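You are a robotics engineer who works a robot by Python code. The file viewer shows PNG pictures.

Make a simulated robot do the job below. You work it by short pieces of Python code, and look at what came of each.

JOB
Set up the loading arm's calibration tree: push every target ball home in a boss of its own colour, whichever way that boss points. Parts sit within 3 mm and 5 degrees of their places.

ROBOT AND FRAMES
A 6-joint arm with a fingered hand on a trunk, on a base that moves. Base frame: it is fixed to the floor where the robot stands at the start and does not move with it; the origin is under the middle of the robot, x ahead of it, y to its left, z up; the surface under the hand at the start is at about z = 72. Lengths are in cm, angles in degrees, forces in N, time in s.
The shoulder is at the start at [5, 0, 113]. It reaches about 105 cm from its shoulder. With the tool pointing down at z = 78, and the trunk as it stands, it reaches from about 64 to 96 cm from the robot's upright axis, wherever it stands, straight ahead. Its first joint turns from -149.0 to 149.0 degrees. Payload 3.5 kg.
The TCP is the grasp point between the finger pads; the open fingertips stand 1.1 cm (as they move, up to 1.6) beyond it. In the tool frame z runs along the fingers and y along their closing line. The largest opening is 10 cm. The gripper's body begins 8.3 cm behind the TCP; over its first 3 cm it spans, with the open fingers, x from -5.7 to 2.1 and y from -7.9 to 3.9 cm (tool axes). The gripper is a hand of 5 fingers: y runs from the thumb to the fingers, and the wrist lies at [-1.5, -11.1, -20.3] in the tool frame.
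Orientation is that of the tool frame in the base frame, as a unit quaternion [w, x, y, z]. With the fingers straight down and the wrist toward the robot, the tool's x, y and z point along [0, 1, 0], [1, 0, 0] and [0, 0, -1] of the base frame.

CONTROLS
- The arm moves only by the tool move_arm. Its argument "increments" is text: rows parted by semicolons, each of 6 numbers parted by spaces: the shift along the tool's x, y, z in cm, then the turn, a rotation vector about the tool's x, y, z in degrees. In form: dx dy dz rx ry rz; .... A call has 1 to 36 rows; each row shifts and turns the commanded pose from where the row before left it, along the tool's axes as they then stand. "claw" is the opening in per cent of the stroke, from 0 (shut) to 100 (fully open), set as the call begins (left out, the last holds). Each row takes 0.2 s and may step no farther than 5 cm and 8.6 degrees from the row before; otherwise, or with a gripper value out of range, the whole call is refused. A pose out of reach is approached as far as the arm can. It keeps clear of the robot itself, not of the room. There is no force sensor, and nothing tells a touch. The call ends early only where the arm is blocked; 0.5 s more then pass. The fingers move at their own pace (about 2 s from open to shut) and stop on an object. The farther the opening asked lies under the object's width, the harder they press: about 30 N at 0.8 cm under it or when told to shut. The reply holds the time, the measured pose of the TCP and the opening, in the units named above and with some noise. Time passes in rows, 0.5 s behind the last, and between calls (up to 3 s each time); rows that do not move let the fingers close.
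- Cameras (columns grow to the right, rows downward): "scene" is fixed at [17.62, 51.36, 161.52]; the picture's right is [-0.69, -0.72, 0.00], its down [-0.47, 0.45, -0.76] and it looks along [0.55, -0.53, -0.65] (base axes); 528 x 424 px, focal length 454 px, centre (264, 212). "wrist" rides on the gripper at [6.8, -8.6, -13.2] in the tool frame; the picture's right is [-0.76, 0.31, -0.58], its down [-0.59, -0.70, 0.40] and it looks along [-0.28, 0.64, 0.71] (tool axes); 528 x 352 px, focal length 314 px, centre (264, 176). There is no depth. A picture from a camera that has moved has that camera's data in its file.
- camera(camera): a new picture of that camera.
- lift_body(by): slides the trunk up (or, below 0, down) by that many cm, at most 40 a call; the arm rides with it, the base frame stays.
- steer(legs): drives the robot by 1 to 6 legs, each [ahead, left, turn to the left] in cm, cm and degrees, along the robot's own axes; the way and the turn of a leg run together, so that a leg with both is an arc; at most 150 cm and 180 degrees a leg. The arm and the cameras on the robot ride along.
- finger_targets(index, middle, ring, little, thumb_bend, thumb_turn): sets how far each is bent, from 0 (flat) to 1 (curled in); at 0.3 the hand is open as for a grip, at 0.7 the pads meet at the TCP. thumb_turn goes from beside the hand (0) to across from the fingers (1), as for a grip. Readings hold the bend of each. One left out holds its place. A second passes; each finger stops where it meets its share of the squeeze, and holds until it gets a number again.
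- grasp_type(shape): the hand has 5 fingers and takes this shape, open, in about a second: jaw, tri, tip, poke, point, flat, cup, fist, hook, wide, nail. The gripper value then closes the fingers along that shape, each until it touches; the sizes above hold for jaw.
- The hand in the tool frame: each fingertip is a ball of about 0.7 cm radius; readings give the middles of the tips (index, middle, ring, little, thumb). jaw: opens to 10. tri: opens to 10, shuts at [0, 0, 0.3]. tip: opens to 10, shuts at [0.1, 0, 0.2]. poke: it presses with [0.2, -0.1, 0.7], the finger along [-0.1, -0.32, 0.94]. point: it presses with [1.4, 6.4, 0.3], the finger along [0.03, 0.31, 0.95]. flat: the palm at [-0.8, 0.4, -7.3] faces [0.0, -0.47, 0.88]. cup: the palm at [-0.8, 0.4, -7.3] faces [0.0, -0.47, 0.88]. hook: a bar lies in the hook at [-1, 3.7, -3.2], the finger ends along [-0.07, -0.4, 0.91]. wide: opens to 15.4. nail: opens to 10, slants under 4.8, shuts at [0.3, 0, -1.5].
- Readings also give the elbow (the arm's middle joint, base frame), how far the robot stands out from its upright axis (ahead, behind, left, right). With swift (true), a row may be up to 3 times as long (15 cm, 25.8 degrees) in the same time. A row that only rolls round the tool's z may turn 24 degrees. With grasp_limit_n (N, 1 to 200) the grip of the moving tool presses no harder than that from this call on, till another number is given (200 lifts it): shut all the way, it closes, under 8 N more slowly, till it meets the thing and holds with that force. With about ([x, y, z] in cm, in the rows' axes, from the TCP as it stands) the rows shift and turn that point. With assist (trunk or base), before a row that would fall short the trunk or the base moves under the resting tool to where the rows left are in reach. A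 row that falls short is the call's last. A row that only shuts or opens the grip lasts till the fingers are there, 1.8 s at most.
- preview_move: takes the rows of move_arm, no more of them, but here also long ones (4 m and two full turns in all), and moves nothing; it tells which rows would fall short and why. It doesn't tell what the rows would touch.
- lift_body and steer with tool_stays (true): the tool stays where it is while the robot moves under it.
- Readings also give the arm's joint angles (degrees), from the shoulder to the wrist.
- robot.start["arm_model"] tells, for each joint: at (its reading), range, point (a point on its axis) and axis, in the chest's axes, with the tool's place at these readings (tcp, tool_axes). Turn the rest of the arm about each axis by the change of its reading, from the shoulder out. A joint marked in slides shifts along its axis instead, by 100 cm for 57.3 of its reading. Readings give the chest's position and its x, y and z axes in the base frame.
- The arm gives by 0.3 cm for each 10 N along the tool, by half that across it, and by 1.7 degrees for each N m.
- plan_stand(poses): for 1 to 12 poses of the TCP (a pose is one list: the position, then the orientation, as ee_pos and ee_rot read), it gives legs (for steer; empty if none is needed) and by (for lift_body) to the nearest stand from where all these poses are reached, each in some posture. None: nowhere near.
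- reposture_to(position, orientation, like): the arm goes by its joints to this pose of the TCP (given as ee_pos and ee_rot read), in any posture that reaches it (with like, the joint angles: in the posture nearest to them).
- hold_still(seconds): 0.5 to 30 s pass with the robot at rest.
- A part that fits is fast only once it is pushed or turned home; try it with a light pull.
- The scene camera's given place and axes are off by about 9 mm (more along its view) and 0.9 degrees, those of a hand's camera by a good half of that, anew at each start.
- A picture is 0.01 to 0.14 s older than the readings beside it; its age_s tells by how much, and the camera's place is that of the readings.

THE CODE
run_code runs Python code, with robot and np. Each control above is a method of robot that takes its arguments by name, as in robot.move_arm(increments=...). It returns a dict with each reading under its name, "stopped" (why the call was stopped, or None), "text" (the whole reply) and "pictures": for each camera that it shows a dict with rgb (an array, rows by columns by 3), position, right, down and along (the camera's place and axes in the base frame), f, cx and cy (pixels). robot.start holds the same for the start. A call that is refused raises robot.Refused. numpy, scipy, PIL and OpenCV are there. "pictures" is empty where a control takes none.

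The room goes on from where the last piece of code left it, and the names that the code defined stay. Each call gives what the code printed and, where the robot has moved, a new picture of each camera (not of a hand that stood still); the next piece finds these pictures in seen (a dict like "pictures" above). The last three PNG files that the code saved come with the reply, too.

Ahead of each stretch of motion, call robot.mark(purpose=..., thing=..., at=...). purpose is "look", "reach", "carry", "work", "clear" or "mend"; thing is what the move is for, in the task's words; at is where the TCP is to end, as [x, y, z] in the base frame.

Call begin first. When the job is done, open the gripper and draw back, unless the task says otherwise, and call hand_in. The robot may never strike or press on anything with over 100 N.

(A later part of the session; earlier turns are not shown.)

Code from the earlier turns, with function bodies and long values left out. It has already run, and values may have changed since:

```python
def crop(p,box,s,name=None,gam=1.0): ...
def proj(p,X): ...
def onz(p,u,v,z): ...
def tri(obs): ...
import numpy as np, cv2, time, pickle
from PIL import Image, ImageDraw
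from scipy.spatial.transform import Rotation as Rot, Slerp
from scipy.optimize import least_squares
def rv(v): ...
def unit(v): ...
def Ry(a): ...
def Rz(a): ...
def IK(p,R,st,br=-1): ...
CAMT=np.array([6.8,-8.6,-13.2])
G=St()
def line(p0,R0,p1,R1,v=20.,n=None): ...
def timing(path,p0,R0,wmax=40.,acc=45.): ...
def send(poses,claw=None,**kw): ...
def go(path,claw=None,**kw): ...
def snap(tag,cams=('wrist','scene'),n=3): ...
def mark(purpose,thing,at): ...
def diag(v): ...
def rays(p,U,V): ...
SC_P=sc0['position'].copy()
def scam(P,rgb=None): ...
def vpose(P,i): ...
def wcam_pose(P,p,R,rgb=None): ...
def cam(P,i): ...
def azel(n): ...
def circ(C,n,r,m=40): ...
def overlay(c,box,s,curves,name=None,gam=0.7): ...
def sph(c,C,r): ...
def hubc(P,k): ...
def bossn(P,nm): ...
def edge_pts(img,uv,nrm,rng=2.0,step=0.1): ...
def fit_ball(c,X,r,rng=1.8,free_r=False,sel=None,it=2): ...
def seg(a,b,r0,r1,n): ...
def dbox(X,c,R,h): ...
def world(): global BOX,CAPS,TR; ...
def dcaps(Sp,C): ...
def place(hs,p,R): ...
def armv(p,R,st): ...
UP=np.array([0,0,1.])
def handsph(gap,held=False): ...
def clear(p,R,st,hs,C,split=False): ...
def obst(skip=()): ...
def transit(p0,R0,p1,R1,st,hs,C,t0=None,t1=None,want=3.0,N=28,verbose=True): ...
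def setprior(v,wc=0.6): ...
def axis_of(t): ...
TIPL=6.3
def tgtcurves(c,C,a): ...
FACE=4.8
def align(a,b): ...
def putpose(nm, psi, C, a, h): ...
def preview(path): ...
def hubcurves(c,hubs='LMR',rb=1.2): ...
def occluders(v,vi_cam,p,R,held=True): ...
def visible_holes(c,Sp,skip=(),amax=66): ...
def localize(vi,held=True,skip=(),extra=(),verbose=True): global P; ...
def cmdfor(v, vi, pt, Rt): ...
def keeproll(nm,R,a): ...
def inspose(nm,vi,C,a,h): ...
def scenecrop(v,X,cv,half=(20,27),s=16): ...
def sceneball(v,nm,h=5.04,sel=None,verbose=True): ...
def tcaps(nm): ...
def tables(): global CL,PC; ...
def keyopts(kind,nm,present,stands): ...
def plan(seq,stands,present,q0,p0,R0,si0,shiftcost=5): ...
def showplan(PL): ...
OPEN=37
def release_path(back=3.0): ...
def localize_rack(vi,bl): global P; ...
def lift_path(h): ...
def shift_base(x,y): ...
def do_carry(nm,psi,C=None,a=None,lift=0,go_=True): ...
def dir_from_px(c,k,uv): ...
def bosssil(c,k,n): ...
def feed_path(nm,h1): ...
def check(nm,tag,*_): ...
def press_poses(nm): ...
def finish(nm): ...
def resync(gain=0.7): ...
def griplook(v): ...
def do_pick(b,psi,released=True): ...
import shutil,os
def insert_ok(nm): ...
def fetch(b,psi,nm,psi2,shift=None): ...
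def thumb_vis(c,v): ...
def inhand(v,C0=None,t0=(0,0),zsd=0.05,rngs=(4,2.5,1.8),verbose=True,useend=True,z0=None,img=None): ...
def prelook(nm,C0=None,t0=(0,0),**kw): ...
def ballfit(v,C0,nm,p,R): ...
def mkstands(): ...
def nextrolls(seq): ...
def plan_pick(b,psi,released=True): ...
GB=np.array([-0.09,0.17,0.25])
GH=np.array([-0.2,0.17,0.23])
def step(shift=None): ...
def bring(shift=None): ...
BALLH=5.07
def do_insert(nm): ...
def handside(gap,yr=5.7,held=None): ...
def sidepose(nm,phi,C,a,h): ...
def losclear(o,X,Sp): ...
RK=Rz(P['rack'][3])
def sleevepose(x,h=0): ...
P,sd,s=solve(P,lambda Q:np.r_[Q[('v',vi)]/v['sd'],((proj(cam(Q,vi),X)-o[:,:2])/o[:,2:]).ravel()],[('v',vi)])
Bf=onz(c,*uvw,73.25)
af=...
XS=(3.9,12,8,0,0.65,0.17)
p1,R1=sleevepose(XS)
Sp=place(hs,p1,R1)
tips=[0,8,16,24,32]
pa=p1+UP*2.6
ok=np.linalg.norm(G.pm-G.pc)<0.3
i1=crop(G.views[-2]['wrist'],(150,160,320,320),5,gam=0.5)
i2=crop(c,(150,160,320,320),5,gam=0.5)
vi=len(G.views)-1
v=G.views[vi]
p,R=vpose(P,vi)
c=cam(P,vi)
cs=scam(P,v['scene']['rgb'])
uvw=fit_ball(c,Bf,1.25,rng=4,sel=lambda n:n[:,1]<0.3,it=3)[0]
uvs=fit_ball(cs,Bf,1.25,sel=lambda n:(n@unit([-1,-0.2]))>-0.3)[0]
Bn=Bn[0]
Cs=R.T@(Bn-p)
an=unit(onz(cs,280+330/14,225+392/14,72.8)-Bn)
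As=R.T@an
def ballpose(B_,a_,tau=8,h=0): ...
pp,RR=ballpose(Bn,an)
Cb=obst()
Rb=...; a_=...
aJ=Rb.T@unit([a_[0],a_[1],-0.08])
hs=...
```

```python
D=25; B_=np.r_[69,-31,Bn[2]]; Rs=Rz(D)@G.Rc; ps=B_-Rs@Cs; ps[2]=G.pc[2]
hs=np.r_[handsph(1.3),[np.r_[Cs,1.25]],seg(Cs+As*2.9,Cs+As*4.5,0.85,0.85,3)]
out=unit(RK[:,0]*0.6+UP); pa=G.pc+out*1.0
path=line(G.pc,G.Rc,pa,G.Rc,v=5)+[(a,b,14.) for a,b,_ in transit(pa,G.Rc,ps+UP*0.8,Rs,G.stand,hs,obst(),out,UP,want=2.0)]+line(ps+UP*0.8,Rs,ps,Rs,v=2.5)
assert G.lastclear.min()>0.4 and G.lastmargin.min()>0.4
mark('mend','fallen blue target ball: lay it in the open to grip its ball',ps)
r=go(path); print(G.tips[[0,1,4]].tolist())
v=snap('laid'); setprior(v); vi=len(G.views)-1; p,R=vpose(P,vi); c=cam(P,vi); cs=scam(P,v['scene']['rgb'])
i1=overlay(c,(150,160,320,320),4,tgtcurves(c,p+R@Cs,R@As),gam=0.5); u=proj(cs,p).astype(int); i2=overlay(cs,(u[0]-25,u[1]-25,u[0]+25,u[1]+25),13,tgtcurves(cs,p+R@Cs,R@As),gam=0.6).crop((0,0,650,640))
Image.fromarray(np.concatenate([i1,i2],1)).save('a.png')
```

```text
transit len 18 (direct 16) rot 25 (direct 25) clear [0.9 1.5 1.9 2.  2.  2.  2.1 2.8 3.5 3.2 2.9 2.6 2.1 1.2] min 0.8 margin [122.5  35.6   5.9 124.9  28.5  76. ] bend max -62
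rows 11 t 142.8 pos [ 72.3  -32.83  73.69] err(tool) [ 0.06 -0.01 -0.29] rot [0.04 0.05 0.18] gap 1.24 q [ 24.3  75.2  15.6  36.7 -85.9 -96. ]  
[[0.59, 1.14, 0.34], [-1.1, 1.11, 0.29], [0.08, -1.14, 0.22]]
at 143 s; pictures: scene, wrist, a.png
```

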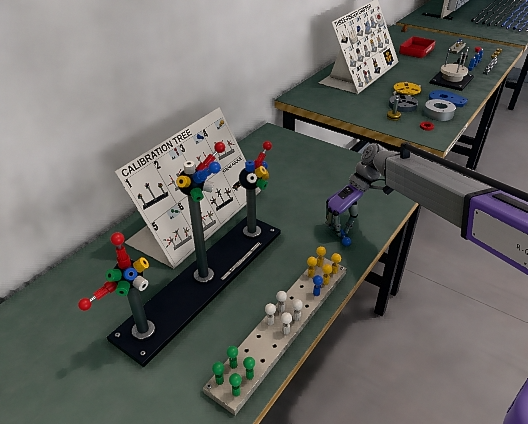

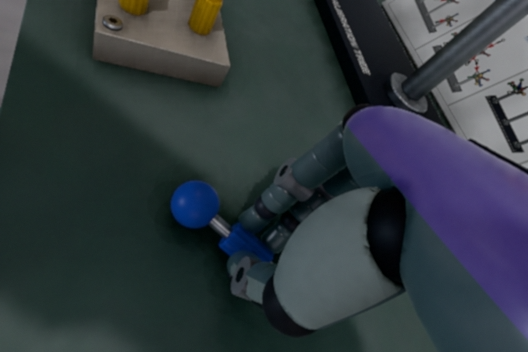

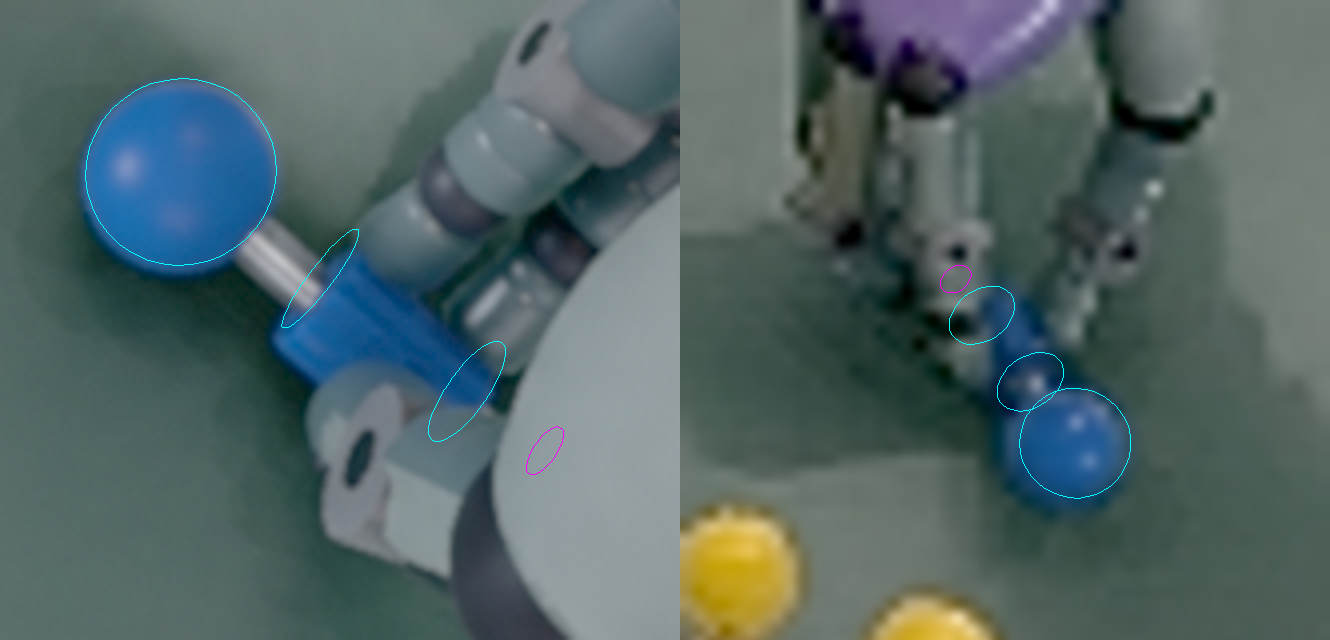

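```python
r=send([(G.pc,G.Rc)],claw=OPEN)
v=snap('let go'); setprior(v); vi=len(G.views)-1; p,R=vpose(P,vi); c=cam(P,vi); cs=scam(P,v['scene']['rgb'])
crop(c,(130,140,330,330),4,'a.png',gam=0.5)
```

```text
rows 1 t 145.2 pos [ 72.35 -32.73  73.41] err(tool) [ 0.01  0.1  -0.02] rot [0.27 0.01 0.2 ] gap 3.86 q [ 24.3  74.9  15.6  36.6 -85.7 -96. ]
at 145 s; pictures: scene, wrist, a.png
```

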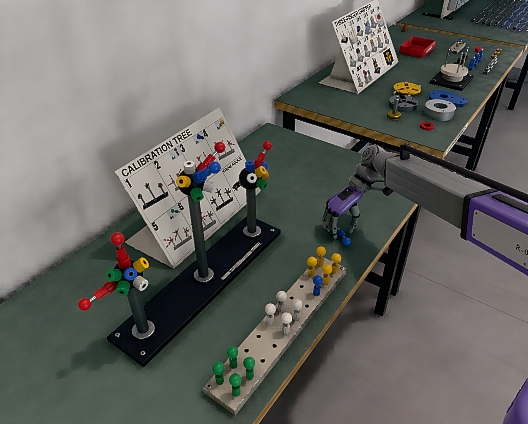

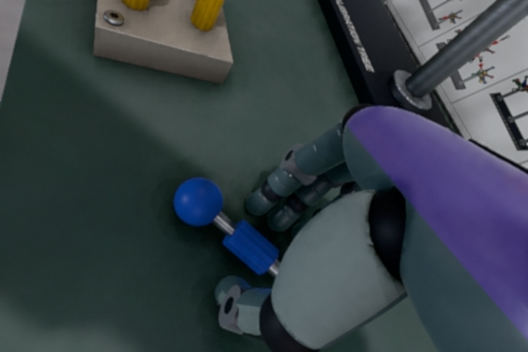

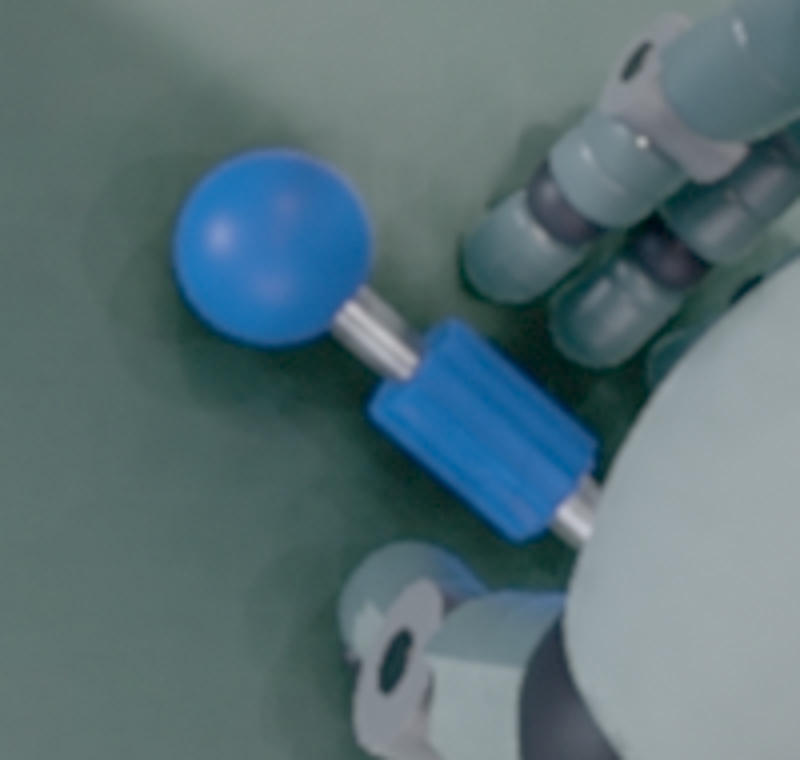

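```python
def colmap(rgb,col):
    R_,G_,B_=[rgb[...,k].astype(float) for k in range(3)]
    m={'b':B_-0.5*(R_+G_),'r':R_-0.5*(G_+B_),'y':0.5*(R_+G_)-B_,'g':G_-0.75*R_-0.25*B_}[col]
    return m[...,None]*np.ones(3)*0.8
S0_,S1_=2.5,4.95
def sil(c,C,a,n=10):
    # outline of ball and sleeve, with outward normals; far-side arcs of both sleeve ends
    ub=proj(c,sph(c,C,1.22))[:-1]; nb=unit(ub-proj(c,C))
    d=c['position']-C; dp=d-a*(d@a); L=np.linalg.norm(dp); e1=dp/L; e2=np.cross(a,e1); th=np.arccos(0.8/L); pts=[];tg=[]
    for sg in(1,-1):
        m=np.cos(th)*e1+sg*np.sin(th)*e2
        for s in np.linspace(S0_+0.2,S1_-0.2,n): pts.append(C+a*s+0.8*m); tg.append(a)
    for s,sgn in((S0_,-1),(S1_,1)):
        facing=((c['position']-(C+a*s))@a)*sgn>0
        for t in (np.linspace(th*1.1,2*np.pi-th*1.1,n) if facing else np.linspace(-th*0.9,th*0.9,n)):
            m=np.cos(t)*e1+np.sin(t)*e2; pts.append(C+a*s+0.8*m); tg.append(np.cross(a,m))
    pts=np.array(pts); uv=proj(c,pts); t2=unit(proj(c,pts+np.array(tg)*0.01)-uv); nn=np.stack([-t2[:,1],t2[:,0]],1)
    nn*=np.sign(((uv-proj(c,C+a*(S0_+S1_)/2))*nn).sum(1))[:,None]
    return np.r_[ub,uv],np.r_[nb,nn]
def fit_target(cams,mk,x0,prior,rngs=(4,2.5,1.8)):
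    # cams: list of (camera, occluder spheres, weight); mk(x)->(C,a)
    x=np.r_[x0,np.zeros(len(cams))]; n=len(x0)
    for rng in rngs:
        E=[]
        for i,(c,Sp,wt) in enumerate(cams):
            C,a=mk(x[:n]); uv,nn=sil(c,C,a); e,g=edge_pts(c['rgb'],uv,nn,rng if c['f']<400 else max(1.5,rng*0.5)); ok=g>5
            D=unit(rays(c,uv[:,0],uv[:,1])); dist=np.linalg.norm(C+a*2-c['position'])
            if Sp is not None:
                w=Sp[:,:3]-c['position']; t=D@w.T; ok&=~((np.sqrt(np.maximum((w*w).sum(1)-t*t,0))<Sp[:,3]+0.1)&(t<dist+0.3)&(t>3)).any(1)
            ok[39:]&=np.linalg.norm(np.cross(D[39:],C-c['position']),axis=1)>1.35
            E.append((e,nn,ok,np.sqrt(np.minimum(g,25)/25)*wt))
        def res(x):
            C,a=mk(x[:n]); r=[prior(x[:n]),x[n:]/0.4]
            for i,(c,Sp,wt) in enumerate(cams):
                e,nn,ok,w=E[i]; q=((((sil(c,C,a)[0]-e)*nn).sum(1)+x[n+i])/0.35)[ok]; r.append(np.sign(q)*np.sqrt(np.log1p(q*q))*w[ok])
            return np.concatenate(r)
        s=least_squares(res,x); x=s.x
    return x[:n],[E[i][0][E[i][2]] for i in range(len(cams))],x[n:]
def dots(im,e,box,s):
    d=ImageDraw.Draw(im)
    for q in (e-np.array(box[:2]))*s: d.ellipse([q[0]-1.5,q[1]-1.5,q[0]+1.5,q[1]+1.5],fill='white')
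    return im
def tgtcurves(c,C,a):
    return [(sph(c,C,1.22),'cyan'),(circ(C+a*S0_,a,0.8),'cyan'),(circ(C+a*S1_,a,0.8),'cyan'),(circ(C+a*TIPL,a,0.38),'magenta')]
def lying(x): return np.array([x[0],x[1],73.25]),np.array([np.cos(x[2])*0.996,np.sin(x[2])*0.996,-0.09])
def fit_lying(vi,x0):
    v=G.views[vi]; p,R=vpose(P,vi); Sp=place(handsph(v['gap']),p,R)
    cw=wcam_pose(P,p,R,colmap(v['wrist']['rgb'],'b'))
    x,E,b=fit_target([(cw,Sp[:42],1)],lying,x0,lambda x:np.zeros(0),rngs=(7,4,2.5,1.8))
    c=cam(P,vi); C,a=lying(x); u=proj(c,C+a*2.5).astype(int); box=(u[0]-80,u[1]-70,u[0]+80,u[1]+70)
    i1=dots(overlay(c,box,4,tgtcurves(c,C,a),gam=0.5),E[0],box,4); cs=scam(P,v['scene']['rgb']); u=proj(cs,C+a*2).astype(int)
    i2=overlay(cs,(u[0]-20,u[1]-20,u[0]+20,u[1]+20),14,tgtcurves(cs,C,a),gam=0.6); Image.fromarray(np.concatenate([i1,i2],1)).save('a.png')
    print('lying',x[:2],np.degrees(x[2]),'bias',b); return x
B0=onz(c,130+273/4,140+247/4,73.25); E0=onz(c,130+555/4,140+495/4,72.8); d=E0-B0
xl=fit_lying(vi,np.r_[B0[:2],np.arctan2(d[1],d[0])]); Bl,al=lying(xl)
GBJ=np.array([-0.09,0.2,0.2])
def ballpose(B_,a_,tau=-15,h=0):
    ah=unit([a_[0],a_[1],0]); R=np.stack([ah,np.cross(-UP,ah),-UP],1)@Ry(tau); return B_+UP*h-R@GBJ,R
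p1,R1=ballpose(Bl,al,h=3.5); pa=p1+UP*1.2
Cl=np.r_[obst(),[np.r_[Bl,Bl,1.25]],[np.r_[Bl+al*2.5,Bl+al*6,0.85]]]
p0=G.pc+UP*2.6
path=line(G.pc,G.Rc,p0,G.Rc,v=10)+transit(p0,G.Rc,pa,R1,G.stand,handsph(3.8),Cl,UP,UP,want=2.0)+line(pa,R1,p1,R1,v=4)
print(IK(p1,R1,G.stand),len(timing(path,G.pc,G.Rc)))
```

```text
lying [ 69.2  -30.84] -30.912582034069647 bias [0.93]
transit len 7 (direct 4) rot 189 (direct 171) clear [2.  2.8 3.1 3.1 3.2 3.3 3.6 3.8 3.8 3.9 4.1 4.1 3.9 3.3] min 2.0 margin [122.5  38.8   6.4 127.4   9.3  64.2] bend max -62
[   6.7    77.57   15.3   -28.81 -104.87  108.24] 29
at 145 s; pictures: a.png
```

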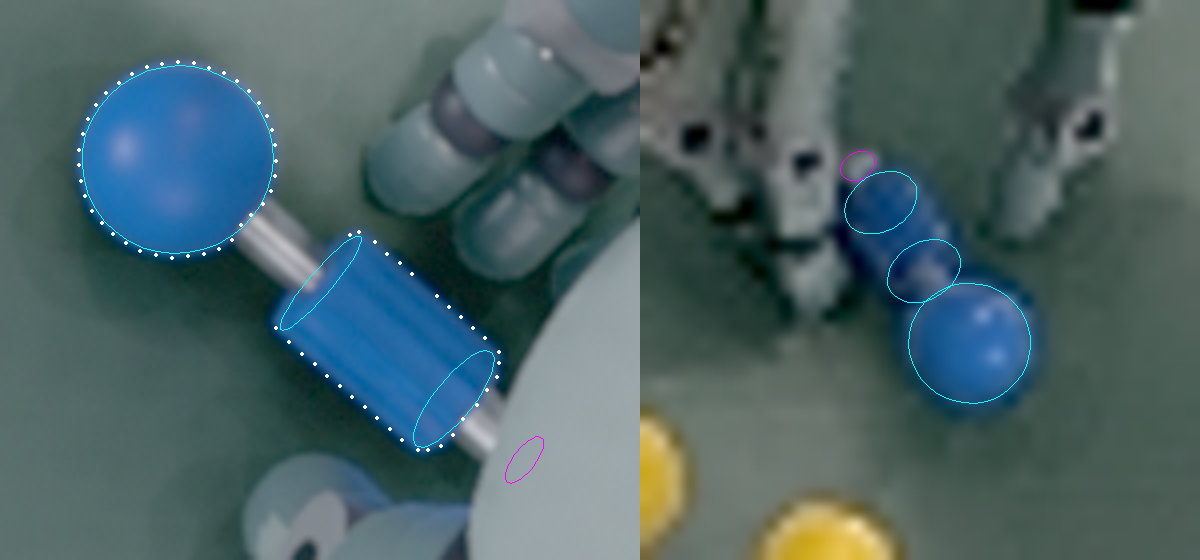

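```python
mark('mend','fallen blue target ball: grip its ball',ballpose(Bl,al)[0])
r=go(path)
v=snap('over lying'); setprior(v); diag(v); vi=len(G.views)-1
xl2=fit_lying(vi,xl); print(xl2-xl)
```

```text
rows 29 t 151.4 pos [ 69.59 -30.67  76.89] err(tool) [ 0.12 -0.14 -0.  ] rot [-0.14 -0.22  0.12] gap 3.84 q [   6.6   77.7   15.4  -28.7 -105.1  108.2]  
cam-derived vs cmd [ 0.21 -0.07 -0.02] [ 0.09  0.03 -0.17] | read vs cmd [ 0.17  0.07 -0.03] [-0.03  0.28 -0.08]
lying [ 69.03 -30.93] -30.872875554158266 bias [0.91]
[-0.16 -0.1   0.  ]
at 151 s; pictures: scene, wrist, a.png
```

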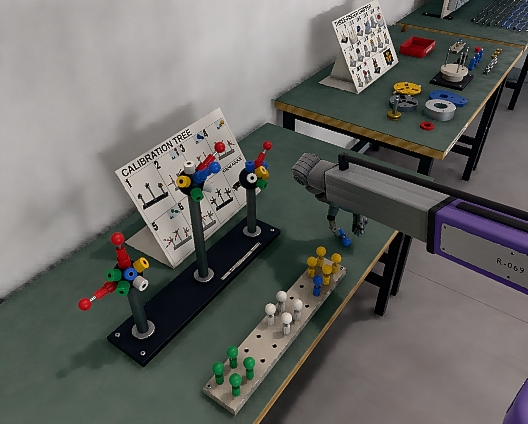

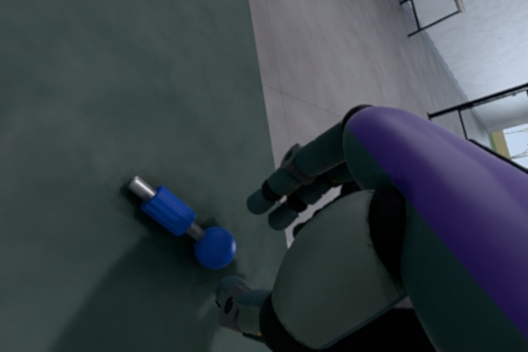

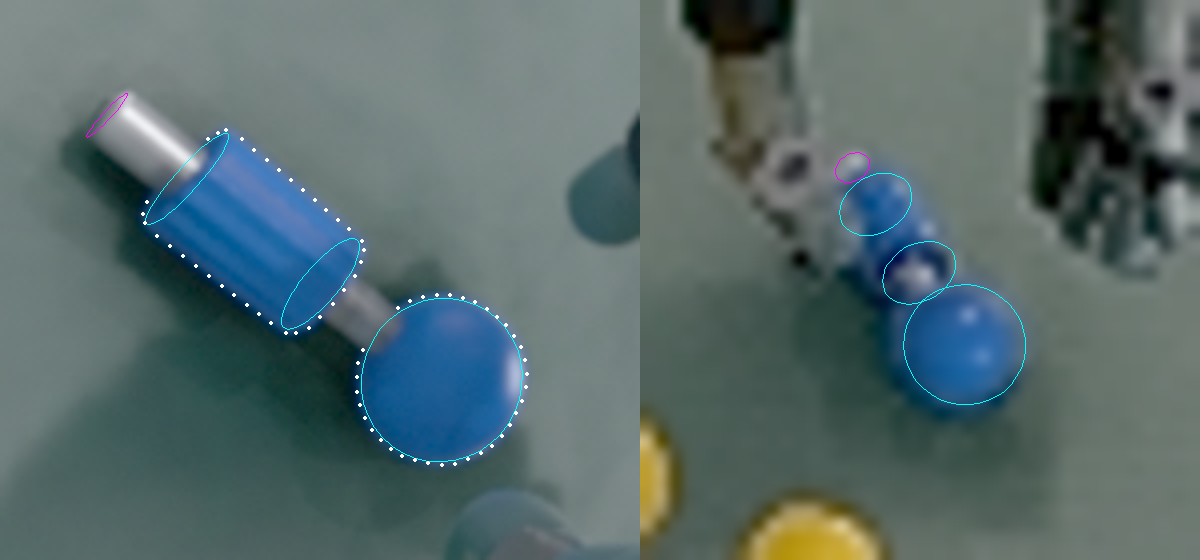

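```python
Bl,al=lying(xl2); pt,Rt=ballpose(Bl,al); p1,R1=cmdfor(v,vi,pt,Rt)
r=go(line(G.pc,G.Rc,p1+UP*2,R1,v=6)+line(p1+UP*2,R1,p1,R1,v=4))
v=snap('at ball'); setprior(v); vi=len(G.views)-1; x3=fit_lying(vi,xl2); p,R=vpose(P,vi); e=R.T@(lying(x3)[0]-p)-GBJ; print('ball off',e)
assert np.abs(e).max()<0.35
if abs(e[0])>0.08: r=send([(G.pc+G.Rc@np.array([e[0],e[1],0]),G.Rc)])
r=send([(G.pc,G.Rc)],claw=12); print(G.tips.tolist())
v=snap('ball grip'); setprior(v); vi=len(G.views)-1; x4=fit_lying(vi,x3); p,R=vpose(P,vi); print('in hand',R.T@(lying(x4)[0]-p),R.T@lying(x4)[1])
```

```text
rows 5 t 152.9 pos [ 69.28 -30.7   73.53] err(tool) [-0.01 -0.16 -0.1 ] rot [-0.15 -0.29  0.11] gap 3.84 q [   6.7   75.    15.6  -28.5 -102.7  109.3]  
lying [ 69.08 -30.85] -31.024211221175257 bias [1.03]
ball off [ 0.06 -0.1   0.01]
rows 1 t 154.5 pos [ 69.29 -30.7   73.54] err(tool) [-0.   -0.17 -0.11] rot [-0.15 -0.29  0.11] gap 1.45 q [   6.7   75.1   15.6  -28.5 -102.7  109.3]  
[[0.61, 1.93, 0.42], [-1.13, 1.5, 0.36], [-2.83, 1.08, 0.08], [-4.26, 1.26, -1.14], [0.34, -1.38, 0.13]]
lying [ 69.01 -31.13] -23.399062029945068 bias [0.68]
in hand [0.05 0.38 0.19] [ 0.98 -0.13 -0.17]
at 154 s; pictures: scene, wrist, a.png
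```

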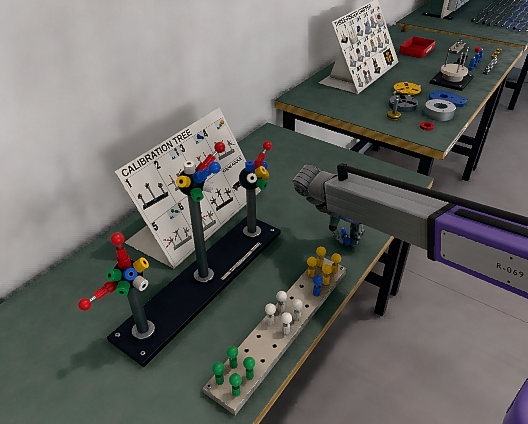

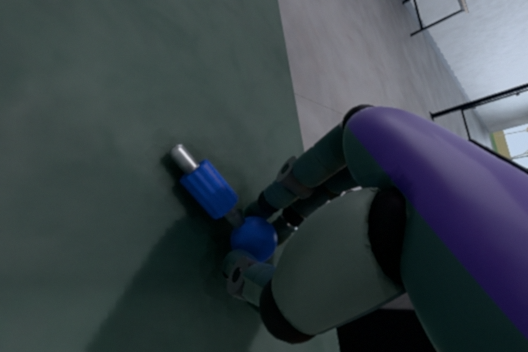

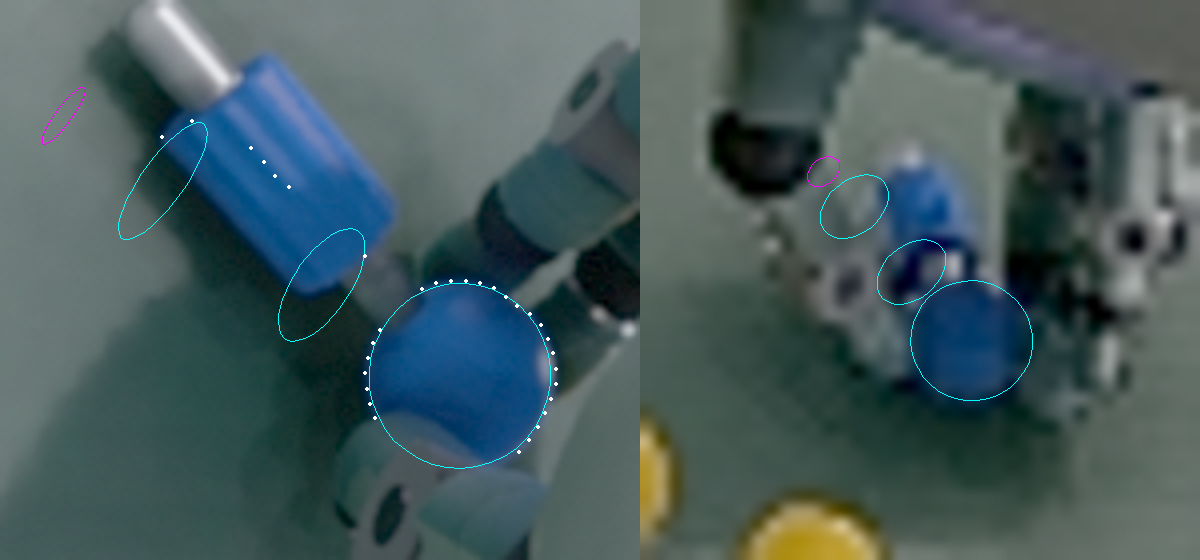

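```python
def fit_held(vi,C0,a0,col,csd=(0.3,0.3,0.1),use_scene=True,rngs=(6,4,2.5,1.8),extra_occ=None,show=True):
    v=G.views[vi]; p,R=vpose(P,vi); hs=handsph(1.7,True)[:-9]; hs[32:38,1]+=v['tips'][4][1]+1.72; Sp=place(hs,p,R)
    e1=unit(np.cross(a0,[0,1.,0.01])); e2=np.cross(a0,e1)
    def mk(x): return p+R@x[:3],R@unit(a0+e1*x[3]+e2*x[4])
    cams=[(wcam_pose(P,p,R,colmap(v['wrist']['rgb'],col)),Sp[32:42],1)]
    if use_scene: cams.append((scam(P,colmap(v['scene']['rgb'],col)),np.r_[Sp,armv(p,R,v['st'])],1.0))
    x,E,b=fit_target(cams,mk,np.r_[C0,0,0],lambda x:np.r_[(x[:3]-C0)/np.array(csd)*2,x[3:]/0.3],rngs=rngs)
    Cw,aw=mk(x); C,a=x[:3],R.T@aw; print('held C',C,'a',a.round(3).tolist(),'tip',C+a*TIPL,'bias',b,'n',[len(e) for e in E])
    if show:
        c=cam(P,vi); u=proj(c,Cw+aw*3.3).astype(int); box=(u[0]-90,u[1]-80,u[0]+90,u[1]+80)
        i1=dots(overlay(c,box,4,tgtcurves(c,Cw,aw)+hubcurves(c),gam=0.5),E[0],box,4); cs=scam(P,v['scene']['rgb']); u=proj(cs,Cw+aw*4).astype(int); bx=(u[0]-20,u[1]-20,u[0]+20,u[1]+20)
        i2=overlay(cs,bx,16,tgtcurves(cs,Cw,aw),gam=0.6)
        if use_scene: dots(i2,E[1],bx,16)
        Image.fromarray(np.concatenate([i1,i2],1)).save('a.png')
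    return C,a
CJ,aJ=fit_held(vi,np.array([0.05,0.38,0.19]),unit([0.97,0.17,-0.17]),'b',use_scene=False,rngs=(8,5,2.5,1.8))
os.replace('a.png','b.png')
mark('carry','blue target ball to the blue boss on top of the right hub',sidepose('R.b1',-100,CJ,aJ,2.5)[0])
r=go(line(G.pc,G.Rc,G.pc+UP*3,G.Rc,v=6)); print(G.tips.tolist())
v=snap('lift J'); setprior(v); vi=len(G.views)-1
CJ,aJ=fit_held(vi,CJ,aJ,'b',rngs=(8,5,2.5,1.8))
```

```text
held C [0.04 0.36 0.18] a [0.973, 0.144, -0.181] tip [ 6.16  1.26 -0.96] bias [1.05] n [58]
rows 4 t 155.8 pos [ 69.44 -30.75  76.43] err(tool) [ 0.18 -0.2  -0.05] rot [-0.15 -0.29  0.11] gap 1.47 q [   6.7   77.3   15.2  -28.7 -104.7  108.3]  
[[0.61, 1.69, 0.35], [-1.13, 1.5, 0.36], [-2.83, 1.08, 0.08], [-4.21, 1.19, -1.12], [0.0, -1.48, 0.18]]
held C [-0.02  0.3   0.12] a [0.982, -0.032, -0.188] tip [ 6.17  0.1  -1.06] bias [ 0.41 -0.12] n [62, 29]
at 156 s; pictures: scene, wrist, b.png, a.png
```

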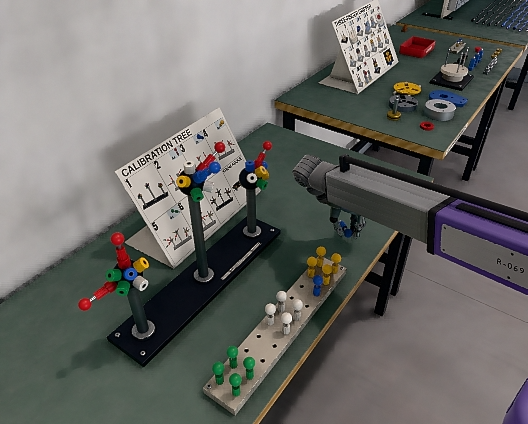

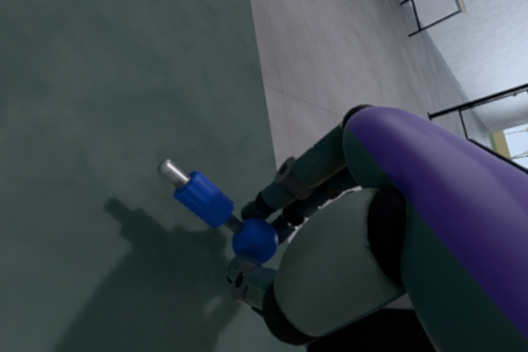

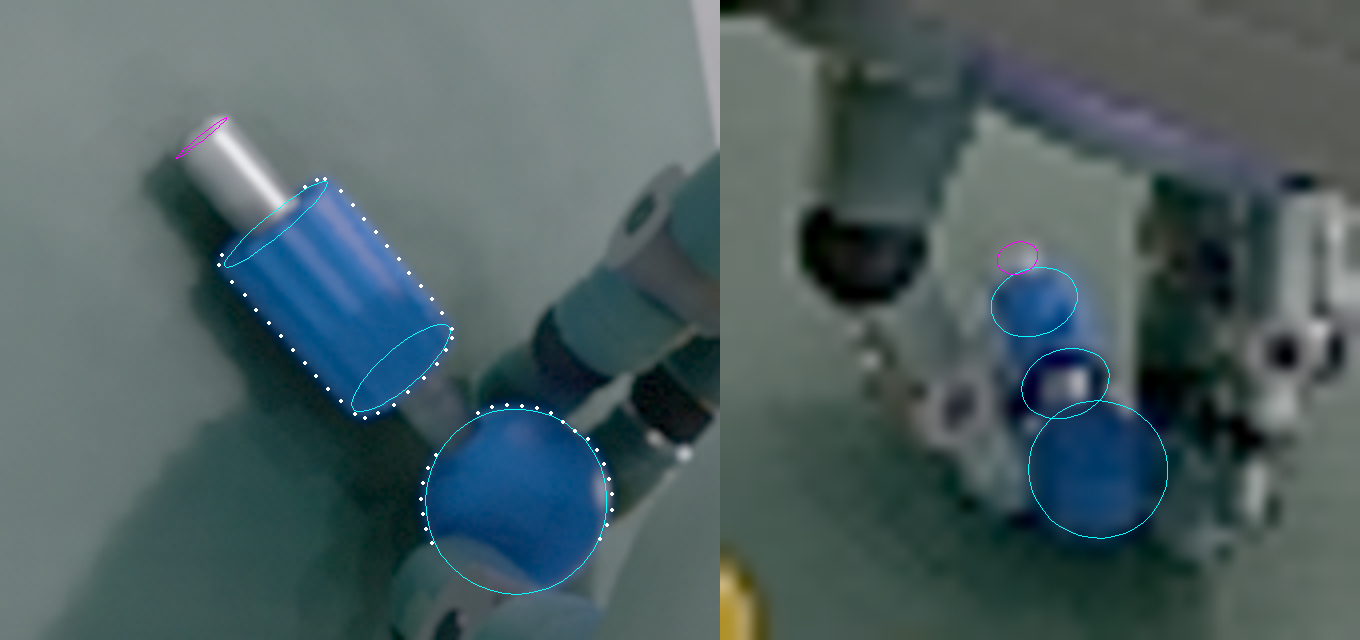

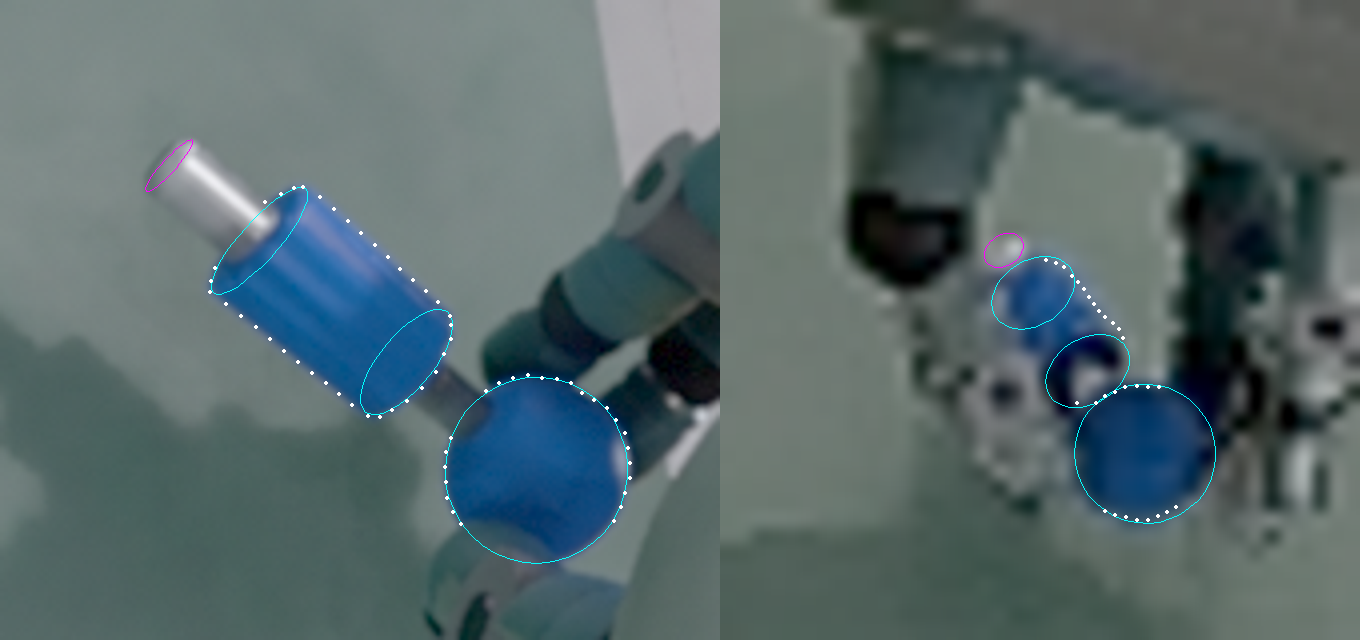

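```python
G.held='B60'; nm='R.b1'
def heldsph(C,a): return np.r_[handsph(2.0,True)[:-9],[np.r_[C,1.25]],seg(C+a*2.9,C+a*4.5,0.9,0.9,3),seg(C+a*5.3,C+a*5.9,0.45,0.45,2)]
phi=-103; p1,R1=sidepose(nm,phi,CJ,aJ,1.5); pa=p1+UP*1.5
print(IK(pa,R1,G.stand),IK(p1-UP*3.4,R1,G.stand))
path=transit(G.pc,G.Rc,pa,R1,G.stand,heldsph(CJ,aJ),obst(),UP,UP)+line(pa,R1,p1,R1,v=4)
assert G.lastclear.min()>1.2 and G.lastmargin.min()>0.5
r=go(path); print(G.tips.tolist())
v=snap('pre J'); setprior(v); diag(v); vi=G.vpre=len(G.views)-1; G.nm=nm
p,R=localize(vi,held=False)
CJ,aJ=fit_held(vi,CJ,aJ,'b',rngs=(8,5,2.5,1.8))
print('tip-hole (world)',p+R@(CJ+aJ*TIPL)-hubc(P,'R')-UP*FACE,'axis',R@aJ)
```

```text
[ 14.37  83.3   14.8  101.38 -78.74 166.03] [ 14.37  79.56  15.22 102.08 -79.5  162.3 ]
transit len 44 (direct 41) rot 143 (direct 141) clear [ 3.1  5.5  7.   7.6  8.4 10.   7.8  6.7  5.7  4.4  3.2  3.4  3.1  2.5] min 2.2 margin [129.5  39.2   5.8  62.6   1.9   5.5] bend max -79
rows 23 t 161.0 pos [ 90.81 -14.04 105.57] err(tool) [ 0.07 -0.05  0.37] rot [-0.02  0.15  0.08] gap 1.54 q [ 14.2  82.3  15.  101.6 -78.8 165. ]  
[[0.61, 1.69, 0.35], [-1.13, 1.5, 0.36], [-2.83, 1.08, 0.08], [-4.21, 1.19, -1.12], [0.03, -1.56, 0.38]]
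cam-derived vs cmd [ 0.37  0.06 -0.03] [-0.02  0.21  0.01] | read vs cmd [0.36 0.11 0.  ] [0.   0.16 0.04]
   M.w2 res [ 0.01 -0.08] rms 3.0 con 209 ang 48 
   R.y1 res [-0.43 -0.66] rms 11.0 con 193 ang 52 
   true-cmd (tool) [-0.05 -0.09  0.27] [0.03 0.07 0.02] holes 2
held C [-0.07  0.22  0.23] a [0.99, 0.005, -0.141] tip [ 6.16  0.26 -0.66] bias [-0.3   0.15] n [55, 26]
tip-hole (world) [0.55 0.34 1.69] axis [ 0.03  0.05 -1.  ]
at 161 s; pictures: scene, wrist, a.png
```

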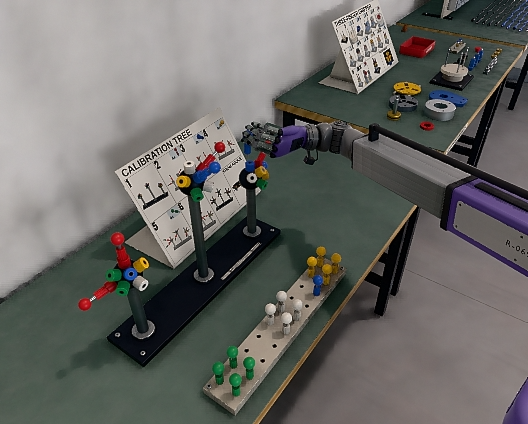

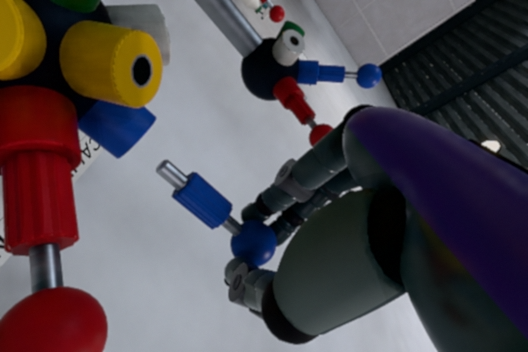

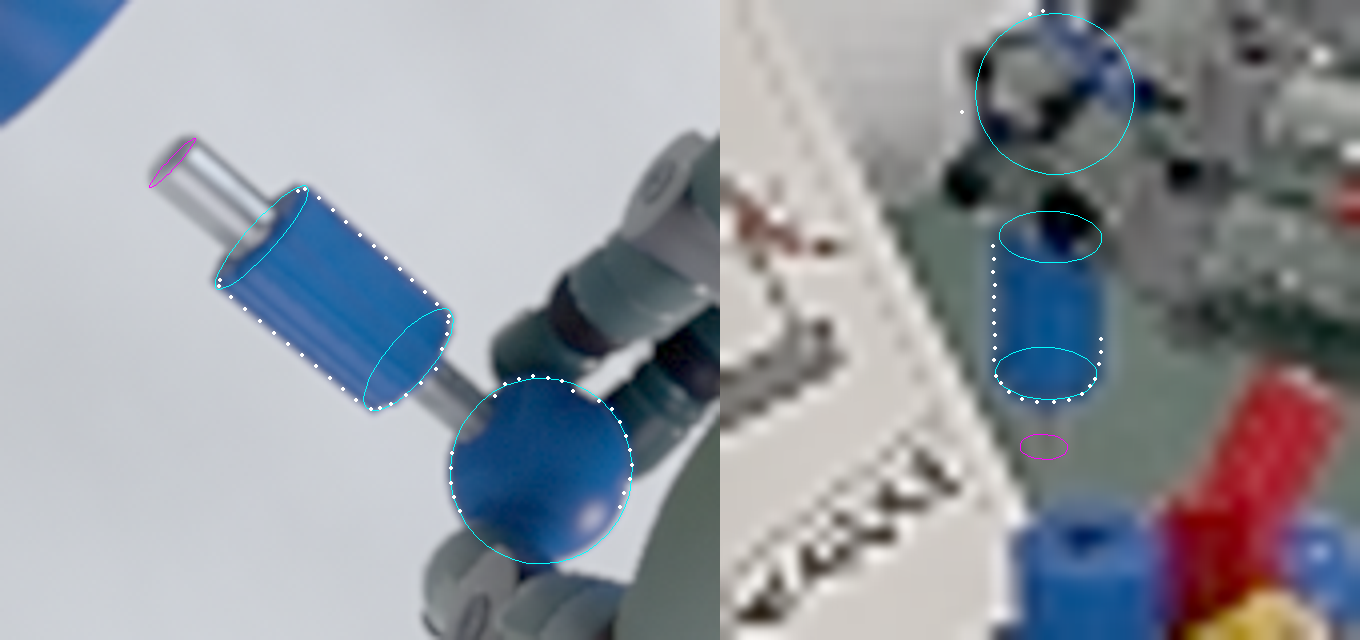

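```python
def boss_side_fit(c,nm,col):
    # sideways offset (cm) of a boss's outline from the model, seen by camera c
    n=bossn(P,nm); h=hubc(P,nm[0]); cc=dict(c); cc['rgb']=colmap(c['rgb'],col); d=c['position']-h; dp=d-n*(d@n); L=np.linalg.norm(dp); e1=dp/L; e2=np.cross(n,e1); th=np.arccos(1.17/L); out=[]
    for sg in(1,-1):
        m=np.cos(th)*e1+sg*np.sin(th)*e2; X=h+n*np.linspace(4.1,4.6,6)[:,None]+1.17*m; uv=proj(c,X); nn=(proj(c,X+e2*0.01)-uv); k=np.linalg.norm(nn,axis=1).mean()*100
        t=unit(proj(c,X+n*0.01)-uv); nr=np.stack([-t[:,1],t[:,0]],1); nr*=np.sign((nr*nn).sum(1))[:,None]
        e,g=edge_pts(cc['rgb'],uv,nr,6); out.append(np.median(((e-uv)*nr).sum(1))/((nn*nr).sum(1).mean()*100))
    return out,e2
print(boss_side_fit(cam(P,vi),nm,'b'))
G.ih=(CJ,aJ); p1,R1=inspose(nm,vi,CJ,aJ,0.55); print(IK(p1,R1,G.stand))
pm_=p1+UP*0.5
r=go(line(G.pc,G.Rc,pm_,R1,v=3)+line(pm_,R1,p1,R1,v=2)); print(G.tips[[0,1,4]].tolist())
def lookJ(tag):
    global CJ,aJ
    v=snap(tag); setprior(v,0.0); v['sd']=np.array([.08,.08,.08,.12,.12,.12]); vi=len(G.views)-1
    p,R=localize(vi,held=False); CJ,aJ=fit_held(vi,CJ,aJ,'b',rngs=(5,2.5,1.8))
    o,e2=boss_side_fit(cam(P,vi),nm,'b'); print('boss outline off',o,e2)
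    print('tip-hole (world)',p+R@(CJ+aJ*TIPL)-hubc(P,'R')-UP*FACE,'axis',R@aJ)
    c=cam(P,vi); h=hubc(P,'R'); overlay(c,(80,70,240,230),5,[(np.array([h+UP*2,h+UP*12]),'red')]+bosssil(c,'R',UP)[:2],'b.png',gam=0.55)
    return vi
vi=G.vpre=lookJ('pre2 J')
```

```text
([np.float64(0.0040010763944609996), np.float64(0.021095394545907094)], array([ 0.85, -0.52,  0.  ]))
[ 14.55  82.3   14.66  98.09 -78.56 165.62]
rows 4 t 162.2 pos [ 90.47 -14.04 104.43] err(tool) [ 0.09 -0.07  0.42] rot [ 0.14 -0.08  0.36] gap 1.58 q [ 14.4  82.3  14.7  98.4 -78.5 165.7]  
[[0.61, 1.69, 0.35], [-1.07, 1.44, 0.37], [0.12, -1.57, 0.26]]
   M.w2 res [-0.04  0.02] rms 2.4 con 220 ang 47 
   R.y1 res [-0.   -0.03] rms 11.1 con 198 ang 53 
   true-cmd (tool) [ 0.01 -0.11  0.33] [-0.03 -0.07  0.35] holes 2
held C [-0.06  0.23  0.24] a [0.986, 0.002, -0.168] tip [ 6.15  0.24 -0.82] bias [-0.38  0.02] n [56, 24]
boss outline off [np.float64(-0.034207645042484275), np.float64(0.015826046788416263)] [ 0.85 -0.53  0.  ]
tip-hole (world) [-0.07 -0.03  0.48] axis [-0.02 -0.01 -1.  ]
at 162 s; pictures: scene, wrist, a.png, b.png
```

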